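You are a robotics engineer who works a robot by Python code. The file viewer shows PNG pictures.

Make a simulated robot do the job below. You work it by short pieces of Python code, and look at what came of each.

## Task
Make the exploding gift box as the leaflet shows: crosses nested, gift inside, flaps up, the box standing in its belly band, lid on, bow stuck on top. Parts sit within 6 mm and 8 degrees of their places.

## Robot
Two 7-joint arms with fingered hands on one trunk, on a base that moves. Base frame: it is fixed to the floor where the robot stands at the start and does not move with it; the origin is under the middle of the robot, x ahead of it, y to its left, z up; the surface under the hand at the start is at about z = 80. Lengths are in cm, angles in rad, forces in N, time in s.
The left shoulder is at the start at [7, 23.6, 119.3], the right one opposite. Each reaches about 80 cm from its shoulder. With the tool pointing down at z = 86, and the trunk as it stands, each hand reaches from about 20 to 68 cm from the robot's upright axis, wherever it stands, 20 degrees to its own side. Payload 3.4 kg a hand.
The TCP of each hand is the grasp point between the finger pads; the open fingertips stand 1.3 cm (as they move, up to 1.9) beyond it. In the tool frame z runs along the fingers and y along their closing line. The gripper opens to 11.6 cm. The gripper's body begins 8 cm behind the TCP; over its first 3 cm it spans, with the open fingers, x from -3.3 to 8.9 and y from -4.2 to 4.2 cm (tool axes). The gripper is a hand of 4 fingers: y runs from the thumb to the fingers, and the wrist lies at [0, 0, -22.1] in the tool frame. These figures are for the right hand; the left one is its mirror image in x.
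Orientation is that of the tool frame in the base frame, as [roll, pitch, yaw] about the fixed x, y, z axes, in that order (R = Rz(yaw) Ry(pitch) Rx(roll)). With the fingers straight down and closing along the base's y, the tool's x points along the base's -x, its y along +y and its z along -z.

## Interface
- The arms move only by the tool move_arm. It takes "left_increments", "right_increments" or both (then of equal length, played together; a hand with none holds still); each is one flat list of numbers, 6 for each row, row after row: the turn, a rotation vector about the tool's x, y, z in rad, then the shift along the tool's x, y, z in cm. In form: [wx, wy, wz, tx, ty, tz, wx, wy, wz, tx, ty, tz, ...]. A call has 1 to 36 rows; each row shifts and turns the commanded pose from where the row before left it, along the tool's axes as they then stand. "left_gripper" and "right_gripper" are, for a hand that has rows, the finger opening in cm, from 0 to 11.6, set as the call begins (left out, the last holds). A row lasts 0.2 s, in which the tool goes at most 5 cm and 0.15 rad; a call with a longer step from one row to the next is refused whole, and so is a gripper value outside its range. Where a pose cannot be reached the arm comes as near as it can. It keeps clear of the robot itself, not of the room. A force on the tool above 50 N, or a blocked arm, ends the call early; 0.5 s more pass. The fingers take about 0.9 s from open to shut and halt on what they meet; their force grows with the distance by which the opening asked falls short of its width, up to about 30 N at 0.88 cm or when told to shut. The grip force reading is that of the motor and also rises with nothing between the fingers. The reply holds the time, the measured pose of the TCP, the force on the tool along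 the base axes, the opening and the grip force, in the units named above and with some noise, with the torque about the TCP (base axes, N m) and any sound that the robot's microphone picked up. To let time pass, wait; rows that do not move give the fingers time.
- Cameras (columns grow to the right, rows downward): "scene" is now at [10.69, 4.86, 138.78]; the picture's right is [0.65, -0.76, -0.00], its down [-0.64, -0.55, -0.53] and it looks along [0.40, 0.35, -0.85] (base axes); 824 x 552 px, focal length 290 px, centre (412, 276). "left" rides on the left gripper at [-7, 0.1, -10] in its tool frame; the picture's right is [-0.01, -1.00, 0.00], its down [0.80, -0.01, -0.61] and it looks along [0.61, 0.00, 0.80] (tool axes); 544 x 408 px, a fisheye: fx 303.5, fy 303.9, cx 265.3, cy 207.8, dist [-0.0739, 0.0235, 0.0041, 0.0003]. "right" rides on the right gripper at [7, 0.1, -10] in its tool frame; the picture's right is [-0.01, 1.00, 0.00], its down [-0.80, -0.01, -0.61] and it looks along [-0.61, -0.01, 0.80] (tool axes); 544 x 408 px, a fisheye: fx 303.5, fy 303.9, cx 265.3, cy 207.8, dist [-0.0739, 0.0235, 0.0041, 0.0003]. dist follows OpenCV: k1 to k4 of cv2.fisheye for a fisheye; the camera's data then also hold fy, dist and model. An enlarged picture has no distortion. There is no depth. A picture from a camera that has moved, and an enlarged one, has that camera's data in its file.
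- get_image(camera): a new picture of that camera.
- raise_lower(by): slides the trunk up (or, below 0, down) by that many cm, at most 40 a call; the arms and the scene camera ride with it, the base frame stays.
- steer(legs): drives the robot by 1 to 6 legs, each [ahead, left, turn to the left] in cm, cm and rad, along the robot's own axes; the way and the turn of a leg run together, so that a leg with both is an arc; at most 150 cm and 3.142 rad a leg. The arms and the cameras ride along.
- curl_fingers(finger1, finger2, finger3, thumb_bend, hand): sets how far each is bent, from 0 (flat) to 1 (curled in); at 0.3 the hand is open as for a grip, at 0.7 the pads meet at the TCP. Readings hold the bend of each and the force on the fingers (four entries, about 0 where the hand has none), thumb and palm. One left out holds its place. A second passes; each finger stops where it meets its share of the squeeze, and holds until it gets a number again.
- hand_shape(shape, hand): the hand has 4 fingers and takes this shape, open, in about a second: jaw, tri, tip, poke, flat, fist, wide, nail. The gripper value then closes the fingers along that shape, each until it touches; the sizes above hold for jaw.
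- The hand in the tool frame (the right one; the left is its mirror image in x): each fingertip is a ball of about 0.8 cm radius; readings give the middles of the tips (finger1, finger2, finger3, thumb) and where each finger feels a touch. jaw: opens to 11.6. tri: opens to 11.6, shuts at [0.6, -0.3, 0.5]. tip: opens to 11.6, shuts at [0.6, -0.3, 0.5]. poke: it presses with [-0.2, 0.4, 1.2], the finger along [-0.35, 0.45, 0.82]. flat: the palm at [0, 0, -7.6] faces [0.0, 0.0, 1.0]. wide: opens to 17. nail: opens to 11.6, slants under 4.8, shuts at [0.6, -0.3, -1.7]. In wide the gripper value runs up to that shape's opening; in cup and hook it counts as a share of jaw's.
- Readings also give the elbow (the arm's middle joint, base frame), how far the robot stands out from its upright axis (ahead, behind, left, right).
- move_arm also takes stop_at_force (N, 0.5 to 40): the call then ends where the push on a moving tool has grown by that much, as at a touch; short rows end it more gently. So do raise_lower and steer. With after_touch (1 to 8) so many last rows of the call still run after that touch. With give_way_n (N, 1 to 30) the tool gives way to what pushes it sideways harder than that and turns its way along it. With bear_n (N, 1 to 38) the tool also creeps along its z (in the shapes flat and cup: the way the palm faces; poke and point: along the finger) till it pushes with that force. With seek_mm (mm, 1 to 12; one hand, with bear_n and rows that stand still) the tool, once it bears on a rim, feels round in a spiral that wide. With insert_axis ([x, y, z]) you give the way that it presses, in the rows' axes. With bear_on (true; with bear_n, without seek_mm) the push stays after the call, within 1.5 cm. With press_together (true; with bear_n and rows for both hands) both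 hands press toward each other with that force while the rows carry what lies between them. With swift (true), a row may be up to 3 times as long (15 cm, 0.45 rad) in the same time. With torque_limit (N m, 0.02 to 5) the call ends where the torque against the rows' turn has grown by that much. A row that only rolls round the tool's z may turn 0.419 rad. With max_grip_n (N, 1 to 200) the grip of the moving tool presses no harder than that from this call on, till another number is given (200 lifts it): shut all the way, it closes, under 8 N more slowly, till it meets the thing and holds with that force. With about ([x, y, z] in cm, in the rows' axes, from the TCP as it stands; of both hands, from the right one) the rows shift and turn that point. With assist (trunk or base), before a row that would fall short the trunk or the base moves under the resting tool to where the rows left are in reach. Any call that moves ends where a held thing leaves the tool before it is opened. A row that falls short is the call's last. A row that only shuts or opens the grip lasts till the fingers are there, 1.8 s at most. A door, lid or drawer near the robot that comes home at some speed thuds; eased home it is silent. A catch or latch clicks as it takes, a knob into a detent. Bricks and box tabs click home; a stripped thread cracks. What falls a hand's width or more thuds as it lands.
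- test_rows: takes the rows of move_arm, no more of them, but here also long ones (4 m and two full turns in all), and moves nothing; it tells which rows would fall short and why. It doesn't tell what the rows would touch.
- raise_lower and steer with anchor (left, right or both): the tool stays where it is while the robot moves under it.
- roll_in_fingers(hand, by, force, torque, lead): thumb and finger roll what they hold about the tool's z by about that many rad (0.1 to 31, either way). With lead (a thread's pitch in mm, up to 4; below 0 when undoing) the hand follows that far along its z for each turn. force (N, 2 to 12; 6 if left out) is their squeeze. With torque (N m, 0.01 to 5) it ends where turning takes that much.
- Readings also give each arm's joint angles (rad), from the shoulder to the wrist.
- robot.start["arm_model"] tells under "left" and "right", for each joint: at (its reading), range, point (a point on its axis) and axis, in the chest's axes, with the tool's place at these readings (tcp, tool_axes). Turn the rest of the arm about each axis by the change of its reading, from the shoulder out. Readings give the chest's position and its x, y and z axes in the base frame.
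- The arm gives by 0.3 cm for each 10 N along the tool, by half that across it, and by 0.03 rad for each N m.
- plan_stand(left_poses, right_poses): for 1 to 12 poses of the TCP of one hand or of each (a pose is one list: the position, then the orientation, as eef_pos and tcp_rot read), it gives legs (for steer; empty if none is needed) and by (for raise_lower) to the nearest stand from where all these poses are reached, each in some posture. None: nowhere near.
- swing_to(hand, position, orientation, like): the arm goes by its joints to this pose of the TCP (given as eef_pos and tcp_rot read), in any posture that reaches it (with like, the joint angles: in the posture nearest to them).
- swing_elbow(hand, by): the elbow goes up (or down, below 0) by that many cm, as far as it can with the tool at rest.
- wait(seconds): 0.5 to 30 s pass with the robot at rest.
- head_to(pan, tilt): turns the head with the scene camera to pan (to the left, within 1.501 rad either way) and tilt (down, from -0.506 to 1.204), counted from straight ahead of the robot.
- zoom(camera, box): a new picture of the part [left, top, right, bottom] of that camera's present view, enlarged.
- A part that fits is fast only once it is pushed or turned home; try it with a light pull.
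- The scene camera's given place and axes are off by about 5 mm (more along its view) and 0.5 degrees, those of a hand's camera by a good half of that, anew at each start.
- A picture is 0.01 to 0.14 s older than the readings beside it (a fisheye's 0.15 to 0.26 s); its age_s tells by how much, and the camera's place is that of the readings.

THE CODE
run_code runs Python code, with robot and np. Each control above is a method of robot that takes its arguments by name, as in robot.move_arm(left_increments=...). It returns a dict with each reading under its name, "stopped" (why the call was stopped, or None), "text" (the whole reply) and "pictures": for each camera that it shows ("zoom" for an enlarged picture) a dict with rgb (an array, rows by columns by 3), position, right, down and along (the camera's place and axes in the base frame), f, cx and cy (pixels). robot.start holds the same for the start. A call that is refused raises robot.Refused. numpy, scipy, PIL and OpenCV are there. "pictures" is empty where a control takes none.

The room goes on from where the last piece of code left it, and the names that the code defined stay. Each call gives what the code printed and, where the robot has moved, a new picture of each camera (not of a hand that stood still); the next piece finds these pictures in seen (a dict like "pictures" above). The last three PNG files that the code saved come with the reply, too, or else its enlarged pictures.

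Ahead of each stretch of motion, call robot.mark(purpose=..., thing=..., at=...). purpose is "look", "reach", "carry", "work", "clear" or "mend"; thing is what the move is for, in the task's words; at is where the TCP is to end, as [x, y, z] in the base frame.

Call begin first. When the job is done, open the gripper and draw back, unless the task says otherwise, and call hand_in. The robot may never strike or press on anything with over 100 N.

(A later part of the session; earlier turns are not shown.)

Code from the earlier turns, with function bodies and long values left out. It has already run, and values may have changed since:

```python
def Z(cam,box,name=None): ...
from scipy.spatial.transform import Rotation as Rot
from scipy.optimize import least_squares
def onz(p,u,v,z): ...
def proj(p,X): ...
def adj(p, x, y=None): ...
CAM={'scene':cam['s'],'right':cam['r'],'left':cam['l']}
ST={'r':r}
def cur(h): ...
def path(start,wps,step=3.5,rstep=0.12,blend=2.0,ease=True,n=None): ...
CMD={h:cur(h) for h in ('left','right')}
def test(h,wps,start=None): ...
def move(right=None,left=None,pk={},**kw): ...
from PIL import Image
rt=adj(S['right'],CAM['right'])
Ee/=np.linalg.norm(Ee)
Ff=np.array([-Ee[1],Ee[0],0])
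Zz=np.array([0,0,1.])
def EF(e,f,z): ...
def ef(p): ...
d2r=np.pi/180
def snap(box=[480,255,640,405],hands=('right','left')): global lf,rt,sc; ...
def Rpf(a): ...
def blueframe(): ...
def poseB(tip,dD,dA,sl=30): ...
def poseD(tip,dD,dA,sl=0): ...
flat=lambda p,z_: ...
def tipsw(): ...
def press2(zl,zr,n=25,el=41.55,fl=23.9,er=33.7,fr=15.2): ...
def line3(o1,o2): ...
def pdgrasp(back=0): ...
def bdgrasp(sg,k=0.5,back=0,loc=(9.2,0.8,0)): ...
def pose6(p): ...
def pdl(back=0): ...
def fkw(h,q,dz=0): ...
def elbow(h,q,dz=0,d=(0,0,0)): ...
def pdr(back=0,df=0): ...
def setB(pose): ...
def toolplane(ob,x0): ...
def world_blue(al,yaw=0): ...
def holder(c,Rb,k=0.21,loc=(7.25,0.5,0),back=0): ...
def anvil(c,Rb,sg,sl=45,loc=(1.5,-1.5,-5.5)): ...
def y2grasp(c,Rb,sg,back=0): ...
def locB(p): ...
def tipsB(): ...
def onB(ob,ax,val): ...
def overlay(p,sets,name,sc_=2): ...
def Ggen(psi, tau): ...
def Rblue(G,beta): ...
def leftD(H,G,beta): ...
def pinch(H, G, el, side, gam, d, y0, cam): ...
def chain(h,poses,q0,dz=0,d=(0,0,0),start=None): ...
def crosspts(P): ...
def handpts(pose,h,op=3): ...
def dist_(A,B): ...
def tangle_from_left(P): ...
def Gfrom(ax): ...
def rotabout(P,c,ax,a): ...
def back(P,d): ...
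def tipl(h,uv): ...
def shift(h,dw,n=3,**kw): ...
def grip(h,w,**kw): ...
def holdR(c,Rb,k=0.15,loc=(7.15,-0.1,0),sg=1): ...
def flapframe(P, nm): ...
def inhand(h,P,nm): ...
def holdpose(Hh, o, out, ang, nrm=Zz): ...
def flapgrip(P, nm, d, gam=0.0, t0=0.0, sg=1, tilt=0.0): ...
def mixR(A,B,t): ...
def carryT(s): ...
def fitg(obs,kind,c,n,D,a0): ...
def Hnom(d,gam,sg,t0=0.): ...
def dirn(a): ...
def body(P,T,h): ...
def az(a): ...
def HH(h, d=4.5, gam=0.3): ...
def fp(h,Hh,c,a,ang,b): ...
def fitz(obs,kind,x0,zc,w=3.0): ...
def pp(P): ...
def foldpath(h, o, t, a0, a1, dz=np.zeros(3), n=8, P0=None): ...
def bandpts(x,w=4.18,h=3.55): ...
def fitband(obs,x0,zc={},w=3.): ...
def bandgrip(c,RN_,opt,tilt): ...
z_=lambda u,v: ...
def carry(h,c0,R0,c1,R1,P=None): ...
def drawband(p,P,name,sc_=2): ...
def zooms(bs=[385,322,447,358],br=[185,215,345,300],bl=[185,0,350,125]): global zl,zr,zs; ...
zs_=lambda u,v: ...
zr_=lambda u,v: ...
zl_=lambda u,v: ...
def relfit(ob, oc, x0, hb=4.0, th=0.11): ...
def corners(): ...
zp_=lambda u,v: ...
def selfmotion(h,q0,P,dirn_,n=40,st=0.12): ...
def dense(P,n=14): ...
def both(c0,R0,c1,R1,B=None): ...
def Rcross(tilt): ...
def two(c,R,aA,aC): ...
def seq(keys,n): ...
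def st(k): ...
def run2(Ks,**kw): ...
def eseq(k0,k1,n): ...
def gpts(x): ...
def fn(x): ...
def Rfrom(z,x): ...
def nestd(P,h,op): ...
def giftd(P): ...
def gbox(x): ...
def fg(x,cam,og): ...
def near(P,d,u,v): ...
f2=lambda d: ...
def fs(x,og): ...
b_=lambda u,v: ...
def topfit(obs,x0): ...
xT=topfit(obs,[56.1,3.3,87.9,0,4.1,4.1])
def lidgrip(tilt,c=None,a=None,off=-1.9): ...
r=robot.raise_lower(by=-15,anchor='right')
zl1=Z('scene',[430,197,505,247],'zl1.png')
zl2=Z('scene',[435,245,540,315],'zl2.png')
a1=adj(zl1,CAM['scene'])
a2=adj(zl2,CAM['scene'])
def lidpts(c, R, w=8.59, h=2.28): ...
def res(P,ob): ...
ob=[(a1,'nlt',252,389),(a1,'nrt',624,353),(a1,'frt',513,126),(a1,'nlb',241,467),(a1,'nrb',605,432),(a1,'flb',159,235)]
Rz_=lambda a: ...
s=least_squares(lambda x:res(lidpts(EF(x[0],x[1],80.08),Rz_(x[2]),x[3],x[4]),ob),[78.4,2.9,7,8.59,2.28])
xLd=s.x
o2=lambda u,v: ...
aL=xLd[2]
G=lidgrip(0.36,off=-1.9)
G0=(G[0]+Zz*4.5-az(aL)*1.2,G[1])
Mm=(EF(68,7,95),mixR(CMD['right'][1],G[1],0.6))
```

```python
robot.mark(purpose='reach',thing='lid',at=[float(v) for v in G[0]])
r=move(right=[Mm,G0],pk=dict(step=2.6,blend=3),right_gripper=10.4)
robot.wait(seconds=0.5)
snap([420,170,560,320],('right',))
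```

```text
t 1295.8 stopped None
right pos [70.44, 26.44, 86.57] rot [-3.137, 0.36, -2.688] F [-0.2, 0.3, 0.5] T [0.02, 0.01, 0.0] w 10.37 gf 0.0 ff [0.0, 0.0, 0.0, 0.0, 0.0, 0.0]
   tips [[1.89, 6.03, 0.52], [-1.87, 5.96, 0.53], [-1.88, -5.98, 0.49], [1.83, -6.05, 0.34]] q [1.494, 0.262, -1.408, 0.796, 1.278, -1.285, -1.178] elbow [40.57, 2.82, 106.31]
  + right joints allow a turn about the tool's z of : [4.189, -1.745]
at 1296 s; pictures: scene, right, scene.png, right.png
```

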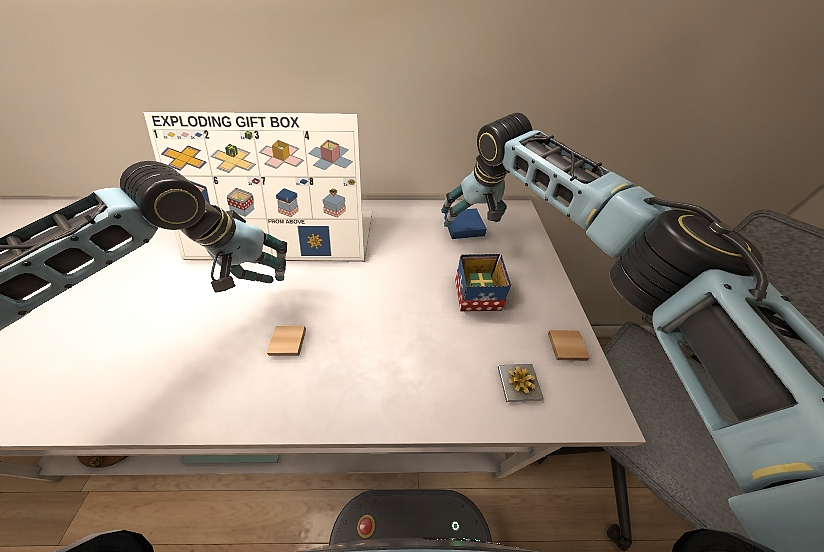

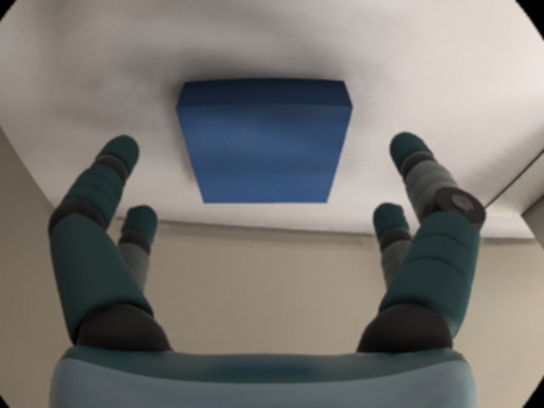

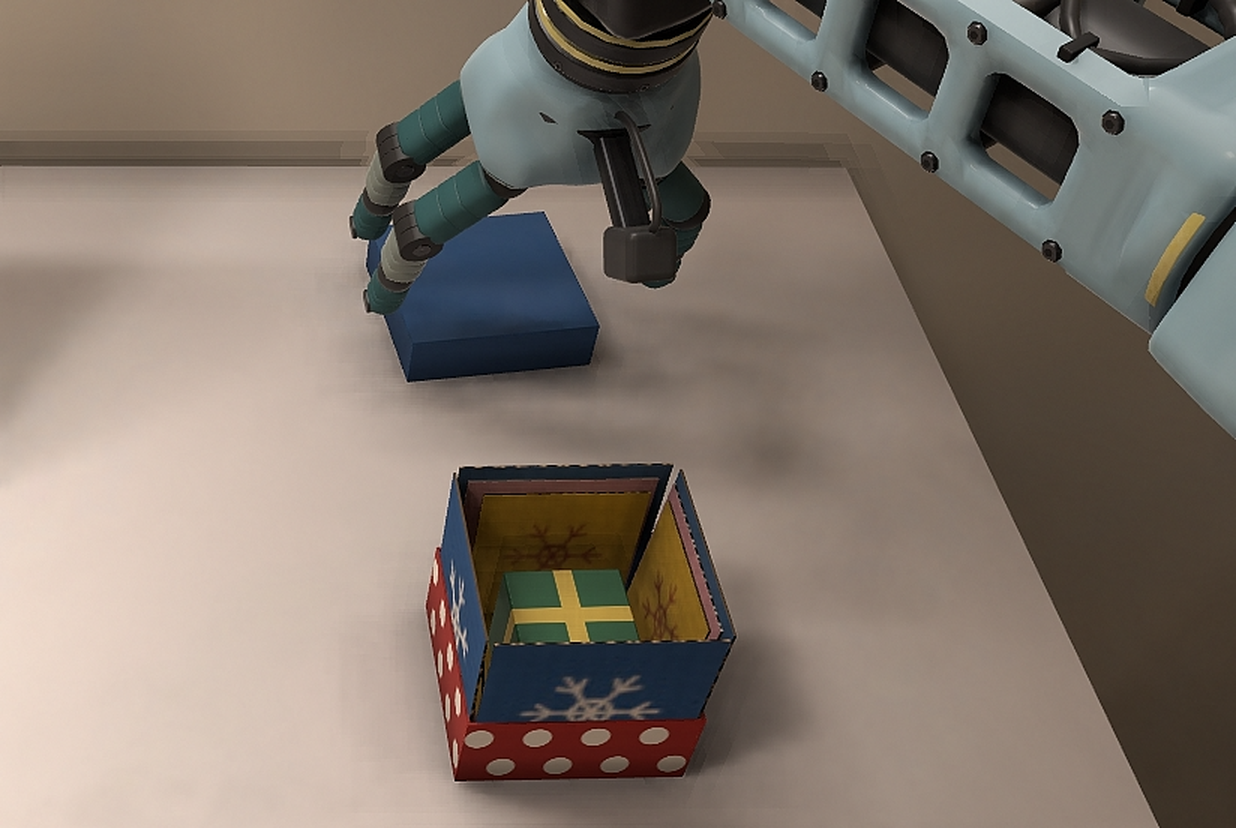

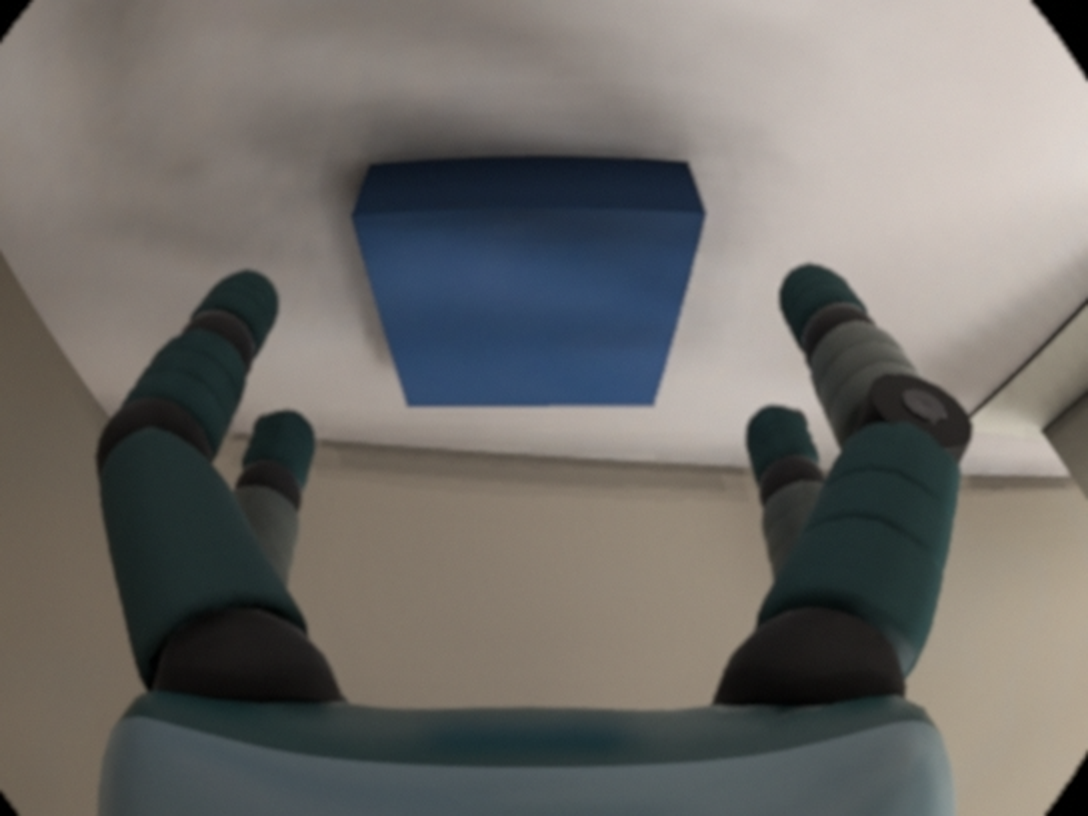

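```python
R_=lambda k,u,v:(rt,k,(u+.5)/2-.5,(v+.5)/2-.5)
ob=[R_('nrb',370,165),R_('nlb',688,162),R_('nrt',352,216),R_('nlt',706,212),R_('frt',408,406),R_('flt',654,405)]
s=least_squares(lambda x:res(lidpts(EF(x[0],x[1],x[3]),Rz_(x[2]),8.61,2.33),ob),[78.4,2.9,7,80.08]);print(s.x.round(2),s.fun.round(2))
x_=s.x;cL=EF(x_[0],x_[1],80.08);aL=x_[2]
if abs(x_[0]-78.4)<0.5 and abs(x_[1]-2.9)<0.4:
    G=lidgrip(0.34,off=-1.85);test('right',[G])
    r=move(right=[(G[0]+Zz*2-az(aL)*0.3,G[1]),(G[0]+Zz*0.04,G[1])],pk=dict(step=1.2,blend=1),right_gripper=9.8)
    print(ef(cur('right')[0])-ef(G[0]))
    if not r['stopped'] and np.linalg.norm(cur('right')[0]-G[0])<0.35:
        r=grip('right',0,max_grip_n=7)
        p,R=cur('right');print(r['right_fingertips'])
        for t_ in r.get('right_touch',[]): print((Rz_(aL).T@(p+R@np.array(t_)-cL)).round(2))
    robot.wait(seconds=0.5)
    snap([420,170,560,320],('right',))
```

```text
[78.42  2.97  7.27 79.92] [ 0.01 -0.04 -0.02 -0.02  0.   -0.01 -0.02  0.03  0.02  0.02  0.01  0.02]
every row is in reach
right fingertips at the last pose, as now bent (base frame): [[67.4, 31.7, 80.9], [70.7, 33.2, 82.2], [75.9, 22.5, 82.2], [72.7, 20.9, 81.0]]
t 1297.9 stopped None
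right pos [71.5, 27.1, 82.04] rot [-3.14, 0.342, -2.691] F [0.8, 0.3, 0.7] T [0.0, 0.0, 0.02] w 9.85 gf 0.1 ff [0.0, 0.0, 0.0, 0.0, 0.0, 0.0]
   tips [[1.8, 5.62, 0.46], [-1.93, 5.69, 0.55], [-1.9, -5.62, 0.51], [1.9, -5.73, 0.52]] q [1.436, 0.112, -1.395, 0.506, 1.279, -1.197, -1.316] elbow [39.46, 6.51, 104.82]
  + right joints allow a turn about the tool's z of : [4.363, -1.571]
[-0.03  0.07  0.02]
right w 8.25 [6.0, 5.4, 5.9, 0.0, 5.7, 0.0] F [-0.2, 0.1, -0.1] None
[[1.85, 5.01, 0.54], [-1.91, 5.11, 0.46], [-1.86, -4.82, 0.53], [1.91, -4.77, 0.5]]
[-3.67  4.3   0.98]
[-0.05  4.3   2.15]
[-0.05 -4.32  2.18]
[-3.72 -4.24  0.97]
at 1301 s; pictures: scene, right, scene.png, right.png
```

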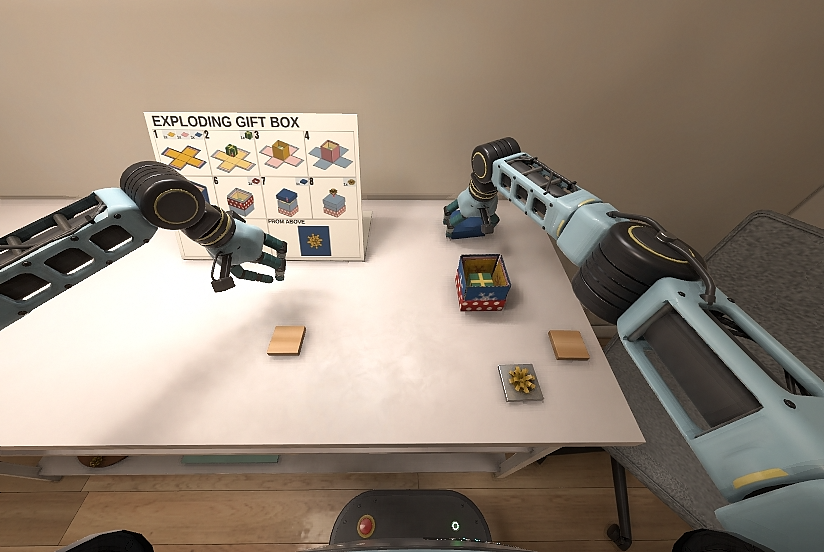

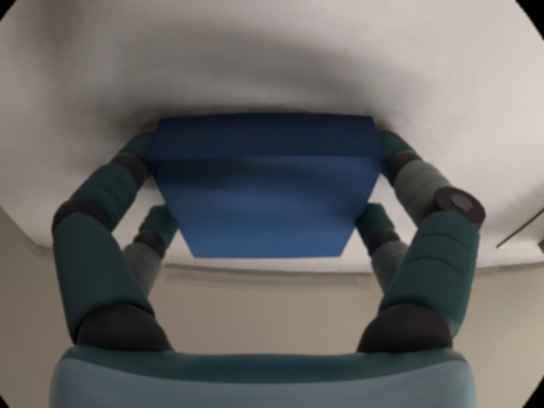

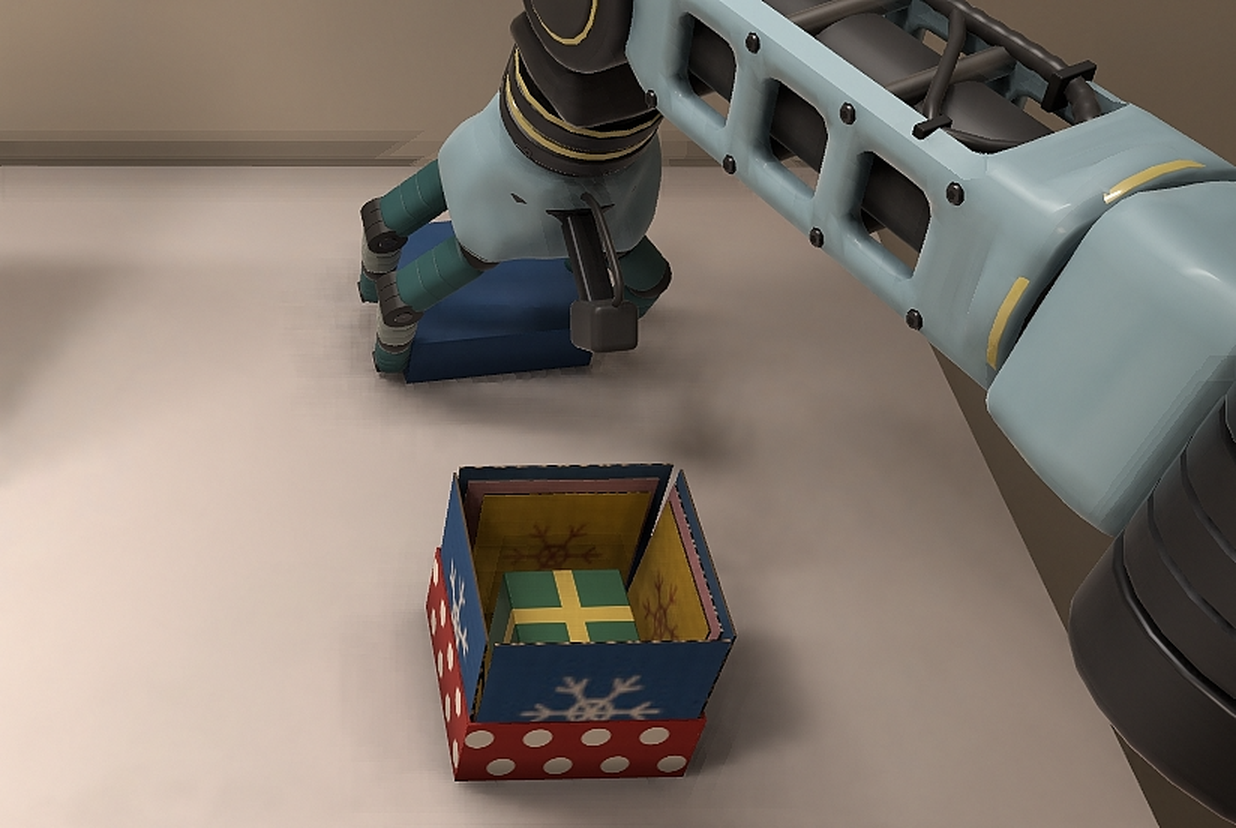

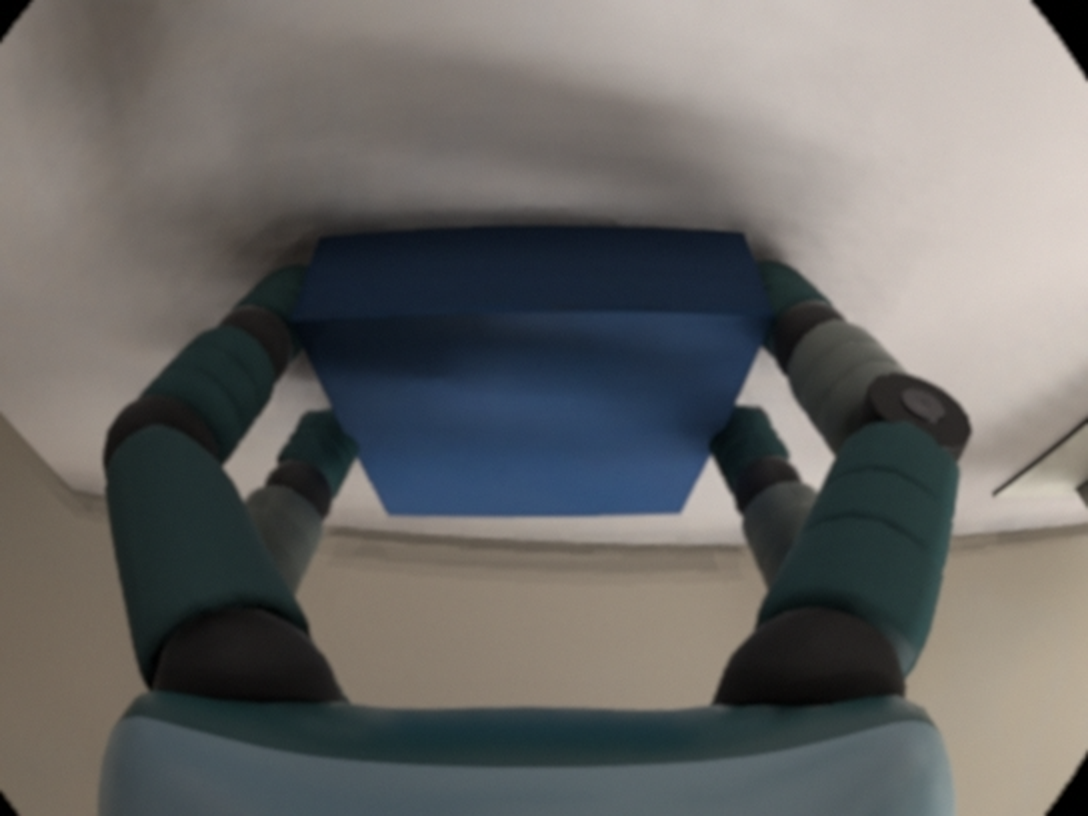

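```python
Gc=cur('right');RL0=Rz_(aL);cL0=cL.copy()
cM=EF(56.10,3.21,87.92);aM=0.3
def Rtilt(t,a=aM): # far and right sides low by t degrees each
    return Rot.from_rotvec((az(a+90)+az(a))*t*d2r).as_matrix()@Rz_(a)
Rt=Rtilt(4);print(ef(Rt[:,0]),ef(Rt[:,1]))
def handfor(c,R): return carry('right',cL0,RL0,c,R,P=Gc)
H1=handfor(cM+0.3*Ee-0.3*Ff+1.6*Zz,Rt)
W=[(Gc[0]+Zz*5-Ee*1.0,Gc[1]),(Gc[0]+Zz*11.5-Ee*7,mixR(Gc[1],H1[1],0.5)),(H1[0]+Zz*2.5+Ee*2.5,H1[1]),H1]
pk=dict(step=2.2,blend=2.5)
pr=path(CMD['right'],W,**pk)
boxw=(np.array([EF(56.1+a,3.21+b,z) for a in np.linspace(-4.2,4.2,9) for b in np.linspace(-4.2,4.2,9) for z in (81,83,85,87,87.92)]),np.zeros(405))
ll=np.array([[a,b,0] for a in np.linspace(-4.3,4.3,9) for b in np.linspace(-4.3,4.3,9)]);lt=(cL0+ll@RL0.T-Gc[0])@Gc[1]
c1=[round(dist_(handpts(a,'right',8.6),boxw),1) for a in pr];c2=[round(dist_((a[0]+lt@a[1].T,np.zeros(81)),boxw),1) for a in pr];print(c1,c2)
print(chain('right',W,ST['r']['right_joint angles'],start=CMD['right']));test('right',W)
if min(c1)>1 and min(c2)>0.9:
    robot.mark(purpose='carry',thing='lid',at=[float(v) for v in handfor(cM-2.2*Zz,Rz_(aM))[0]])
    r=move(right=W,pk=pk)
    robot.wait(seconds=0.6)
    snap([435,235,540,310],('right',))
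```

```text
[ 1.    0.01 -0.07] [-0.    1.    0.07]
[4.3, 4.9, 5.6, 6.6, 7.6, 8.5, 7.6, 6.6, 5.5, 4.5, 4.2, 4.2, 4.0, 3.3, 2.4, 2.0] [13.1, 12.7, 12.0, 10.9, 9.6, 8.5, 7.4, 6.3, 5.1, 4.1, 3.9, 3.8, 3.4, 2.6, 1.6, 1.1]
[(0.6, 0.0, [1.5, 0.2, -1.39, 0.69, 1.28, -1.3, -1.23]), (0.5, 0.0, [1.57, 0.44, -1.34, 1.16, 1.33, -1.51, -0.95]), (0.39, 0.0, [1.53, 0.75, -1.3, 1.82, 1.4, -1.62, -0.55]), (0.42, 0.0, [1.48, 0.82, -1.32, 1.95, 1.37, -1.58, -0.48])]
every row is in reach
right fingertips at the last pose, as now bent (base frame): [[47.5, 24.3, 90.9], [51.0, 25.4, 92.0], [54.2, 16.1, 91.3], [50.7, 15.0, 90.3]]
t 1304.9 stopped None
right pos [50.67, 19.88, 91.67] rot [3.074, 0.273, -2.831] F [0.1, 0.2, 0.2] T [0.01, 0.04, 0.0] w 8.24 gf 6.9 ff [6.1, 5.4, 5.7, 0.0, 5.7, 0.0]
   tips [[1.95, 4.88, 0.44], [-1.92, 4.88, 0.51], [-1.86, -4.82, 0.53], [1.91, -4.77, 0.5]] q [1.562, 0.833, -1.393, 1.963, 1.414, -1.548, -0.468] elbow [38.16, -12.49, 107.93]
  + right_touch : [[1.91, 4.35, 0.34], [-1.9, 4.41, 0.57], [-1.9, -4.21, 0.53], [1.89, -4.25, 0.39]]
  + right joints allow a turn about the tool's z of : [3.491, -2.443]
at 1305 s; pictures: scene, right, scene.png, right.png
```

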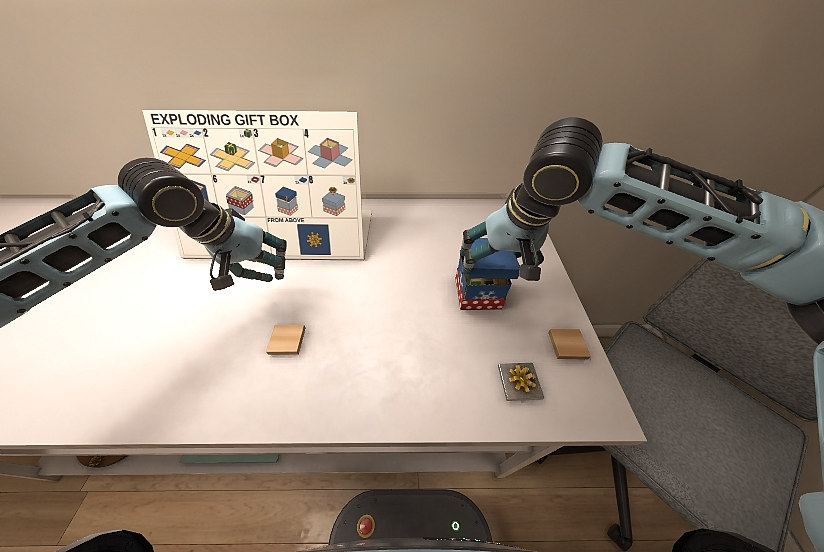

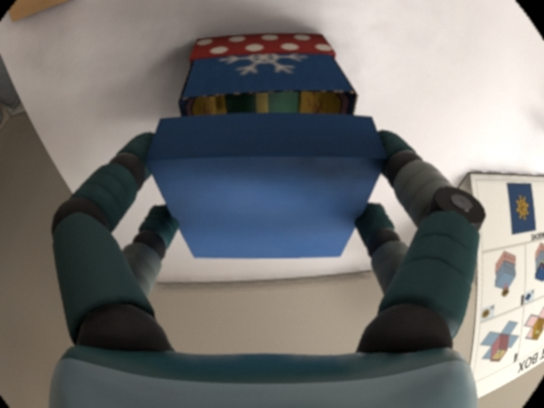

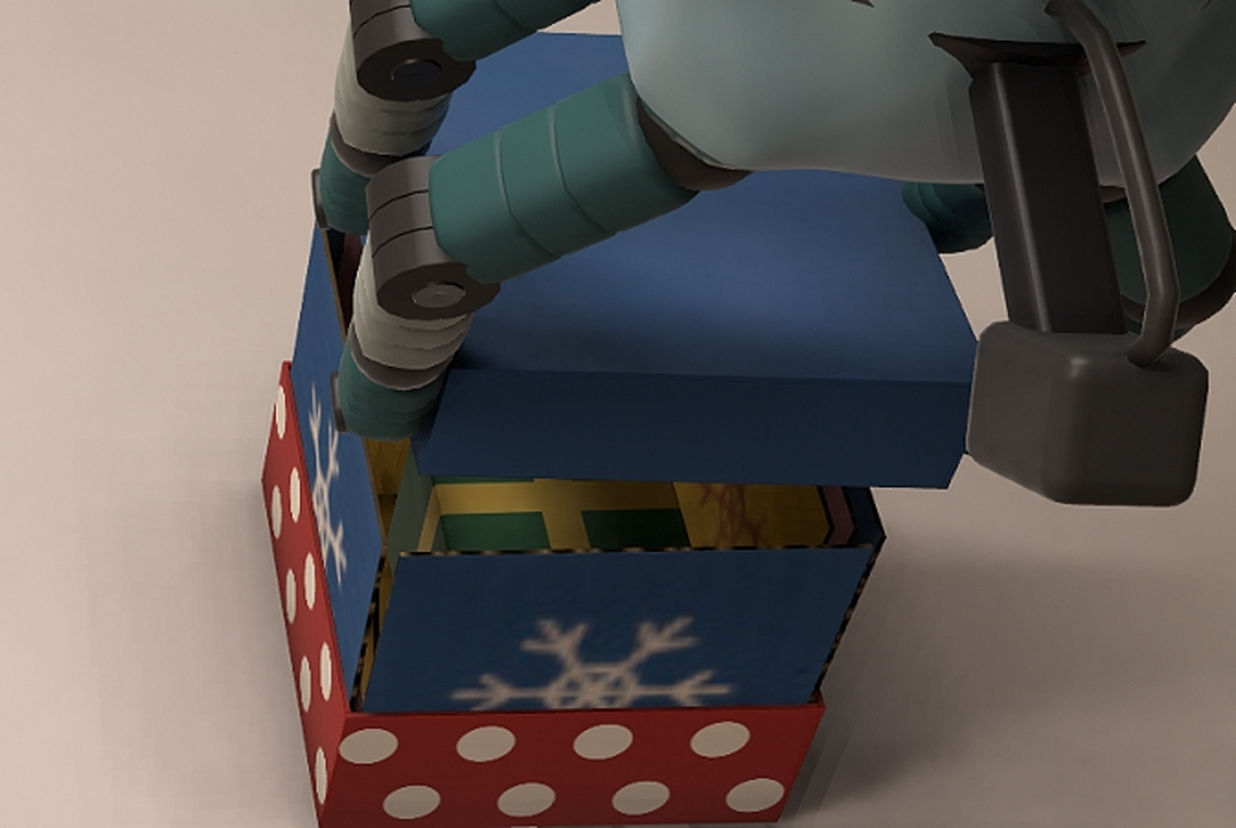

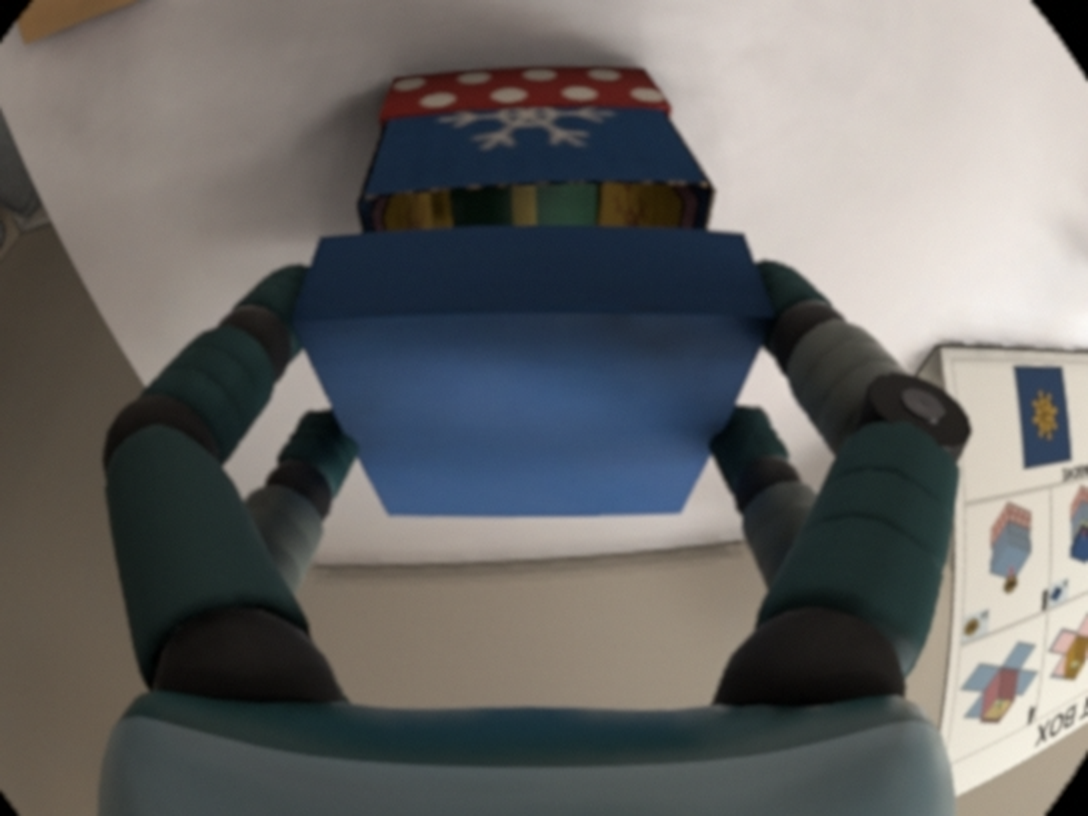

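```python
zr=Z('right',[135,15,400,280])
a=zr['rgb'];print(a.shape)
im=Image.fromarray(np.clip(255*(a/255.)**0.6,0,255).astype(np.uint8)).resize((a.shape[1]*2,a.shape[0]*2),Image.LANCZOS);im.save('zr.png')
zra=adj(zr,CAM['right'])
```

```text
(544, 544, 3)
at 1305 s; pictures: zr.png
```

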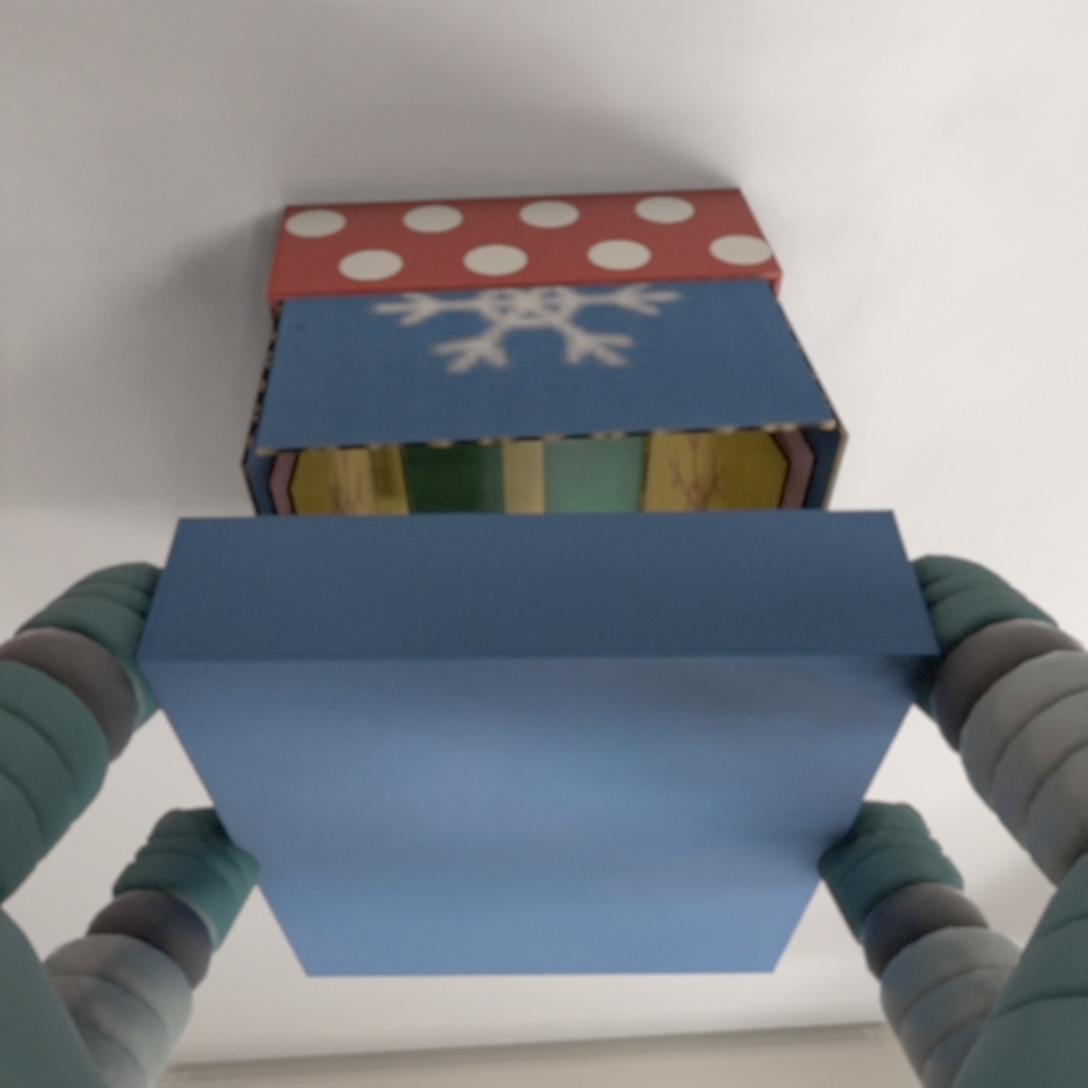

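```python
def boxp(e,f,a,fe,ff,w=3.89,H=7.84,bw=4.2,bh=3.55):
    c=EF(e,f,80.08);d,l=az(a),az(a+90);o={}
    for A,sa in (('f',1),('n',-1)):
        for B,sb in (('l',1),('r',-1)):
            o['band'+A+B+'b']=c+bw*(sa*d+sb*l);o['band'+A+B+'t']=o['band'+A+B+'b']+bh*Zz
            o['e'+A+B]=c+sa*fe*d+sb*w*l+H*Zz;o['s'+A+B]=c+sa*w*d+sb*ff*l+H*Zz
    return o
def joint(oz,os_,c0,R0,free_dim=True,xb0=(56.1,3.21,0.3,4.15,4.15),w=8.61):
    def unpack(x):
        P=boxp(*x[:5],w=x[20],H=x[21]);R=Rot.from_rotvec(x[8:11]).as_matrix()@R0;P.update(lidpts(c0+x[5:8],R,x[22],x[23]))
        return P,R,adj(zr,CAM['right'],x[11:17]),adj(scr,CAM['scene'],np.r_[x[17:20],0,0,0])
    def f(x):
        P,R,cr,cs=unpack(x)
        r1=res(P,[(cr,k,(u+.5)/2-.5,(v+.5)/2-.5) for k,u,v in oz])/0.015;r2=res(P,[(cs,k,(u+.5)/1.5-.5,(v+.5)/1.5-.5) for k,u,v in os_])/0.025
        return np.r_[r1,r2,x[11:14]/0.15,x[14:17]/0.008,x[17:20]/0.15,(x[20]-3.88)/0.02,(x[21]-7.84)/0.05,(x[22]-w)/0.02,(x[23]-2.32)/0.03,(x[3:5]-xb0[3:5])/0.1,x[8:11]/0.03]
    s=least_squares(f,np.r_[xb0,np.zeros(15),3.88,7.84,w,2.32],loss='soft_l1',f_scale=2);x=s.x;P,R,cr,cs=unpack(x)
    Rb=Rz_(x[2]);cb=EF(x[0],x[1],80.08+x[21]);rel=Rb.T@(c0+x[5:8]-cb);rv=Rot.from_matrix(Rb.T@R).as_rotvec()/d2r
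    print('box',x[:5].round(3),'dims',x[20:].round(2),'cam',x[11:20].round(3));print('lid rel',rel.round(3),'rot',rv.round(2),'max res',np.abs(s.fun[:2*(len(oz)+len(os_))]).max().round(1))
    print('corner heights',{k:round(float(P[k][2]-cb[2]),2) for k in ('frb','flb','nrb','nlb')})
    return x,c0+x[5:8],R,cb,Rb,cr
def lidnow():
    p,R=cur('right');return p+R@(Gc[1].T@(cL0-Gc[0])),R@Gc[1].T@RL0
scr=robot.zoom(camera='scene',box=[435,235,540,310])['pictures']['zoom']
oz=[('bandnrb',286,206),('bandnlb',739,188),('bandnrt',267,298),('bandnlt',783,272),('enr',254,450),('enl',836,421),('snr',241,462),('snl',849,433),('nrb',179,519),('nlb',893,510),('nrt',138,659),('nlt',939,652),('frt',306,976),('flt',773,972)]
os_=[('bandnlt',347,713),('bandnrt',825,705),('bandnrb',779,822),('bandflt',281,362),('bandflb',261,480),('enl',399,556),('enr',874,549),('snl',382,546),('sfl',318,226),('snr',886,537),('nlb',418,475),('nrb',949,489),('nlt',449,368)]
c0,R0=lidnow();print(ef(c0).round(2))
xj,cLn,RLn,cBx,RBx,cr=joint(oz,os_,c0,R0)
```

```text
[56.21  2.86 89.54]
box [56.15  3.21  0.35  4.13  4.17] dims [3.93 7.83 8.62 2.29] cam [-0.02 -0.06  0.09  0.   -0.    0.   -0.01 -0.03 -0.1 ]
lid rel [-0.01 -0.3   1.69] rot [ 3.66  4.21 -0.09] max res 11.3
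corner heights {'frb': 1.09, 'flb': 1.64, 'nrb': 1.73, 'nlb': 2.28}
at 1305 s; pictures: 1444_zoom.png
```

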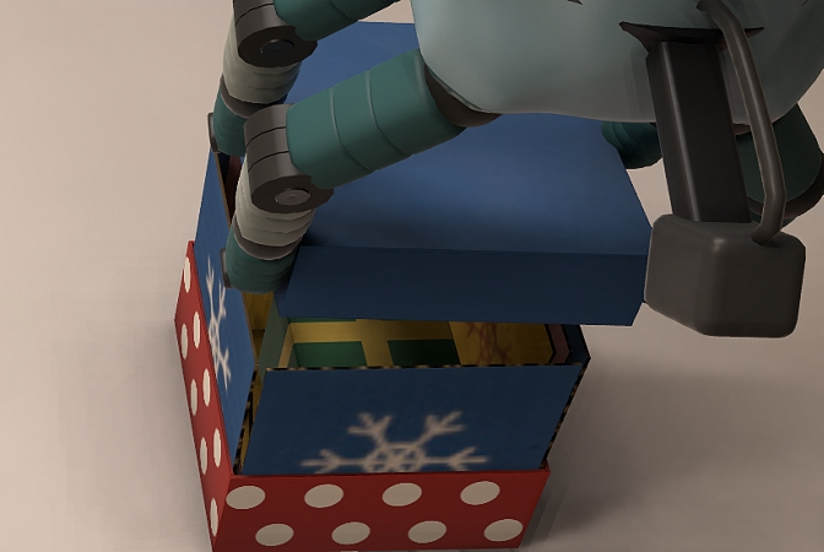

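```python
os2=[o for o in os_ if o[0]!='sfl']
xj,cLn,RLn,cBx,RBx,cr=joint(oz,os2,c0,R0)
P=boxp(*xj[:5],w=xj[20],H=xj[21]);P.update(lidpts(cLn,RLn,xj[22],xj[23]))
print(res(P,[(cr,k,(u+.5)/2-.5,(v+.5)/2-.5) for k,u,v in oz]).round(2))
cs=adj(scr,CAM['scene'],np.r_[xj[17:20],0,0,0]);print(res(P,[(cs,k,(u+.5)/1.5-.5,(v+.5)/1.5-.5) for k,u,v in os2]).round(2))
_=joint(oz,[],c0,R0)
```

```text
box [56.15  3.22  0.36  4.14  4.17] dims [3.94 7.84 8.62 2.29] cam [-0.01 -0.07  0.07  0.   -0.    0.   -0.01 -0.02 -0.05]
lid rel [-0.03 -0.3   1.69] rot [ 3.67  4.14 -0.09] max res 1.8
corner heights {'frb': 1.1, 'flb': 1.66, 'nrb': 1.73, 'nlb': 2.28}
[-0.    0.01  0.01 -0.01 -0.01 -0.03  0.    0.03  0.01 -0.   -0.01 -0.01 -0.    0.03 -0.   -0.    0.   -0.02  0.   -0.   -0.01  0.01  0.   -0.01  0.02  0.01 -0.02  0.  ]
[-0.01  0.04  0.02  0.01 -0.04 -0.01  0.04 -0.04 -0.    0.02 -0.02  0.    0.02 -0.03 -0.    0.02  0.    0.01  0.   -0.02 -0.01 -0.02  0.    0.  ]
Traceback (most recent call last):
  File "code403", line 6, in <module>
    _=joint(oz,[],c0,R0)
  File "code402", line 16, in joint
    s=least_squares(f,np.r_[xb0,np.zeros(15),3.88,7.84,w,2.32],loss='soft_l1',f_scale=2);x=s.x;P,R,cr,cs=unpack(x)
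  File "code402", line 14, in f
    r1=res(P,[(cr,k,(u+.5)/2-.5,(v+.5)/2-.5) for k,u,v in oz])/0.015;r2=res(P,[(cs,k,(u+.5)/1.5-.5,(v+.5)/1.5-.5) for k,u,v in os_])/0.025
                                                                        ~~~^^^^^^^^^^^^^^^^^^^^^^^^^^^^^^^^^^^^^^^^^^^^^^^^^^^^^^^^^
  File "code397", line 5, in res
    def res(P,ob): return np.concatenate([(np.array(proj(p,P[k])).ravel()-[u,v])/p['f']*np.linalg.norm(P[k]-p['position']) for p,k,u,v in ob])
                          ~~~~~~~~~~~~~~^^^^^^^^^^^^^^^^^^^^^^^^^^^^^^^^^^^^^^^^^^^^^^^^^^^^^^^^^^^^^^^^^^^^^^^^^^^^^^^^^^^^^^^^^^^^^^^^^^^^^^
ValueError: need at least one array to concatenate
at 1305 s; pictures: none, as the robot has not moved
```

```python
B0=CMD['right'];cLk,RLk=cLn.copy(),RLn.copy()
def lidto(rel,R=None): return carry('right',cLk,RLk,cBx+RBx@np.array(rel,float),RLk if R is None else R,P=B0)
W=[lidto([0.33,-0.30,0.9]),lidto([0.33,-0.30,0.17]),lidto([-0.17,0.17,0.17])]
r=move(right=W,pk=dict(step=0.16,blend=0.05,ease=False),stop_at_force=2.5)
r=robot.wait(seconds=0.6);ST['r']=r;print(r['right_mean force'])
def look():
    global scr,zr
    scr=robot.zoom(camera='scene',box=[435,235,540,310])['pictures']['zoom'];a=scr['rgb']
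    Image.fromarray(np.clip(255*(a/255.)**0.7,0,255).astype(np.uint8)).resize((a.shape[1]*3//2,a.shape[0]*3//2),Image.LANCZOS).save('scene.png')
    zr=Z('right',[135,15,400,280]);a=zr['rgb']
    Image.fromarray(np.clip(255*(a/255.)**0.6,0,255).astype(np.uint8)).resize((a.shape[1]*2,a.shape[0]*2),Image.LANCZOS).save('zr.png')
look()
```

```text
t 1309.0 stopped None
right pos [50.47, 20.65, 90.09] rot [3.074, 0.273, -2.831] F [0.9, -0.8, -0.6] T [0.0, 0.01, 0.01] w 8.24 gf 6.9 ff [6.0, 5.3, 5.8, 0.1, 5.7, 0.0]
   tips [[1.95, 4.88, 0.44], [-1.92, 4.88, 0.51], [-1.86, -4.82, 0.53], [1.91, -4.77, 0.5]] q [1.531, 0.822, -1.408, 1.965, 1.375, -1.522, -0.454] elbow [38.4, -12.36, 107.32]
  + right_touch : [[1.84, 4.47, 0.53], [-1.87, 4.42, 0.55], [-1.89, -4.2, 0.5], [1.85, -4.21, 0.43]]
  + right joints allow a turn about the tool's z of : [3.491, -2.443]
[0.21, -0.11, 0.07]
at 1310 s; pictures: scene, right, scene.png, zr.png
```

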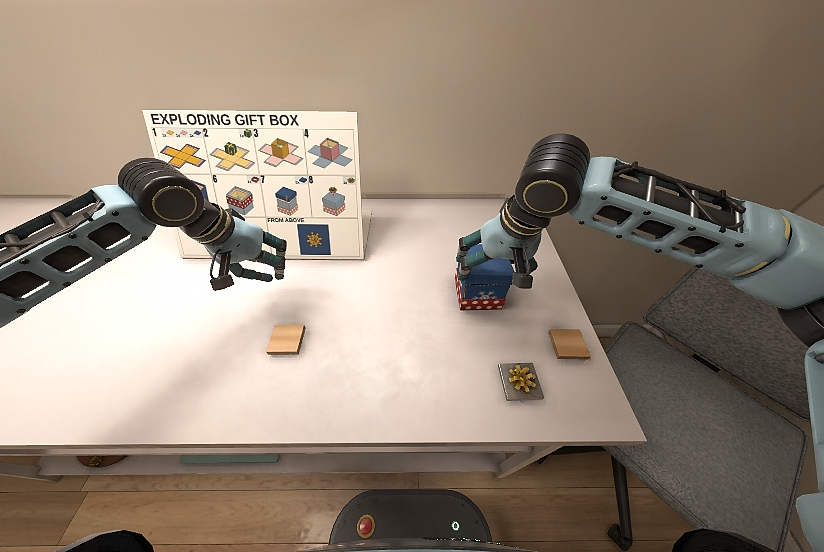

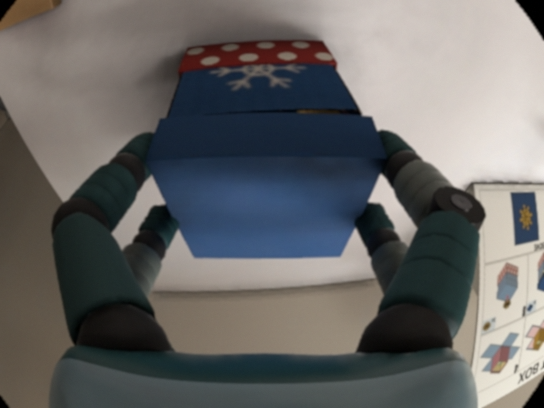

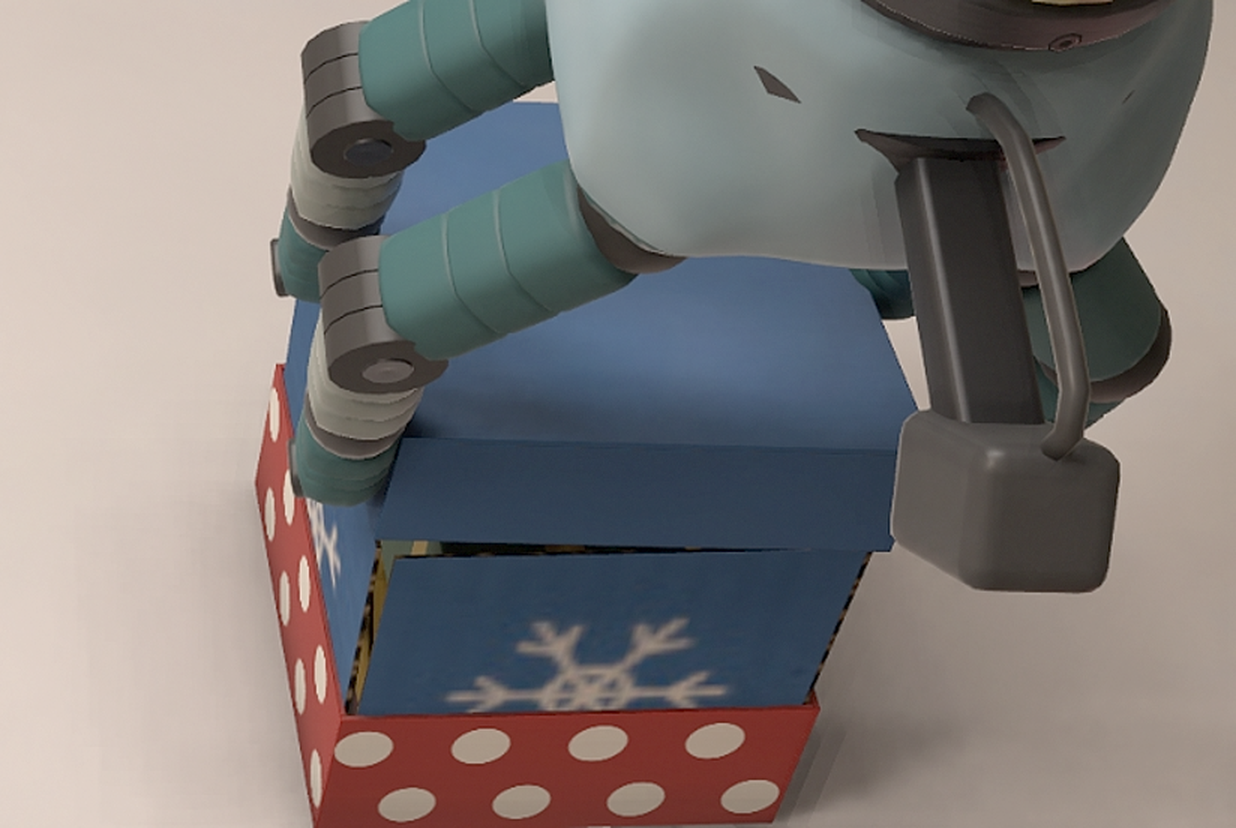

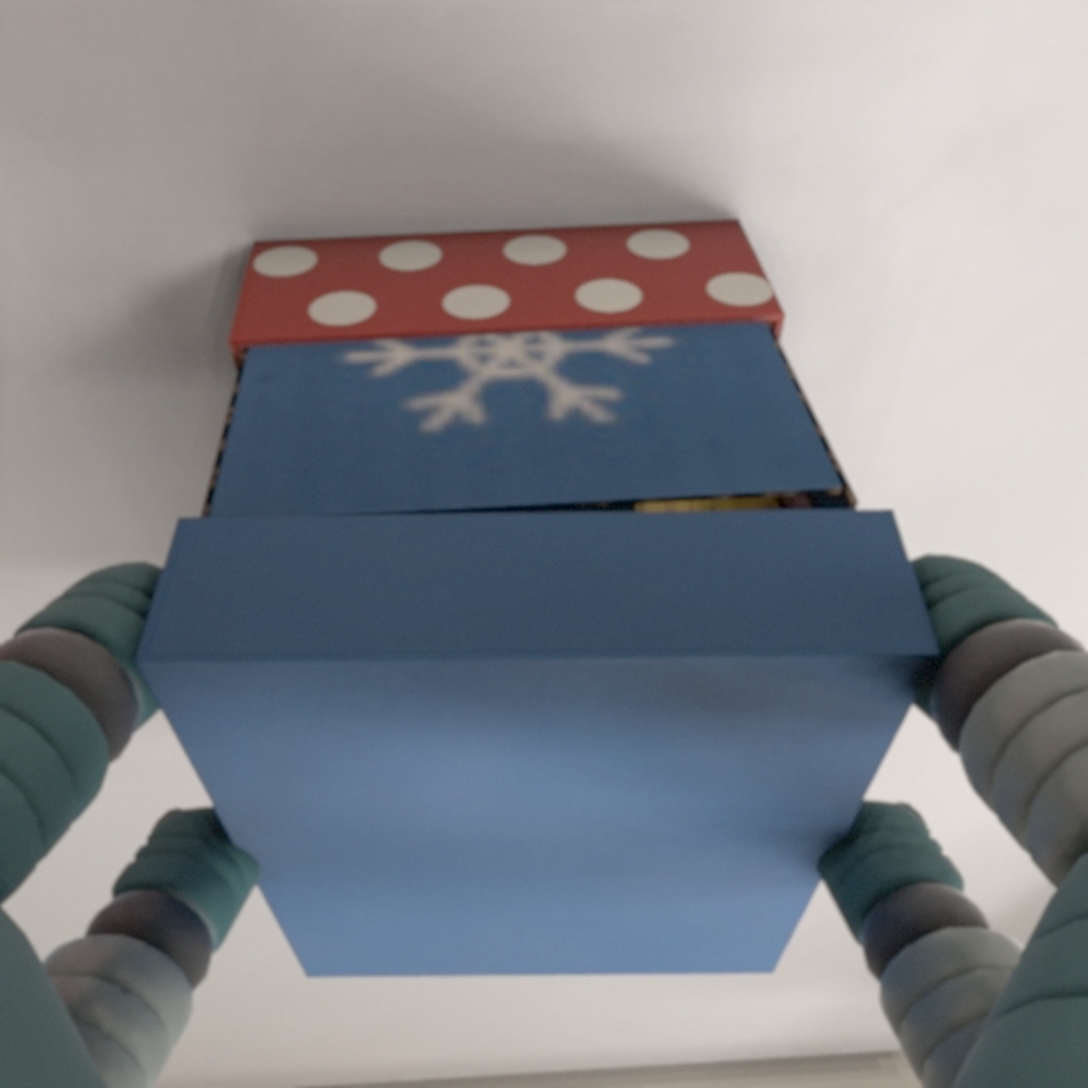

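```python
oz=[('bandnrb',253,242),('bandnlb',739,219),('bandnrt',229,345),('bandnlt',785,316),('enl',843,487),('snl',859,501),('nrb',179,519),('nlb',893,510),('nrt',138,659),('nlt',939,652),('frt',306,976),('flt',773,972)]
os_=[('bandnlt',340,716),('bandnrt',820,707),('bandnrb',773,823),('bandflt',276,364),('bandflb',254,483),('enl',393,561),('snl',375,551),('nlb',375,540),('nrb',892,550),('nlt',402,437)]
c0,R0=lidnow()
xj2,cLn,RLn,cBx,RBx,cr=joint(oz,os_,c0,R0,xb0=xj[:5])
```

```text
box [56.02  3.36  0.63  4.14  4.18] dims [3.91 7.82 8.61 2.28] cam [-0.01 -0.05  0.12 -0.    0.    0.   -0.01  0.05 -0.03]
lid rel [0.06 0.04 0.04] rot [ 3.81  4.12 -0.23] max res 1.8
corner heights {'frb': -0.55, 'flb': 0.02, 'nrb': 0.07, 'nlb': 0.64}
at 1310 s; pictures: none, as the robot has not moved
```

```python
B0=CMD['right'];cLk,RLk=cLn.copy(),RLn.copy()
Rlev=RBx@Rot.from_rotvec([0,0,-0.1*d2r]).as_matrix()
W=[lidto([0.06-0.04,0.04+0.04,-0.25],mixR(RLk,Rlev,0.5)),lidto([0.06-0.07,0.04+0.06,-0.58],Rlev),lidto([0.06-0.04,0.04+0.03,-0.95],Rlev)]
robot.mark(purpose='work',thing='lid',at=[float(v) for v in lidto([0,0,-2.18],Rlev)[0]])
r=move(right=W,pk=dict(step=0.12,rstep=0.015,blend=0.05,ease=False),stop_at_force=3.0)
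r=robot.wait(seconds=0.6);ST['r']=r;print(r['right_mean force'],r['right_torque'])
look()
```

```text
t 1312.1 stopped None
right pos [50.36, 20.45, 89.02] rot [3.137, 0.344, -2.814] F [-0.3, -0.4, 0.8] T [-0.04, -0.02, 0.01] w 8.24 gf 6.8 ff [6.0, 5.4, 5.8, 0.0, 5.6, 0.0]
   tips [[1.95, 4.88, 0.44], [-1.92, 4.88, 0.51], [-1.86, -4.82, 0.53], [1.91, -4.77, 0.5]] q [1.525, 0.808, -1.449, 2.025, 1.262, -1.529, -0.391] elbow [38.61, -11.9, 106.92]
  + right_touch : [[1.89, 4.42, 0.49], [-1.85, 4.36, 0.52], [-1.87, -4.17, 0.53], [1.91, -4.27, 0.41]]
  + right joints allow a turn about the tool's z of : [3.491, -2.618]
[-0.14, -0.4, -0.17] [0.01, 0.01, -0.03]
at 1313 s; pictures: scene, right, scene.png, zr.png
```

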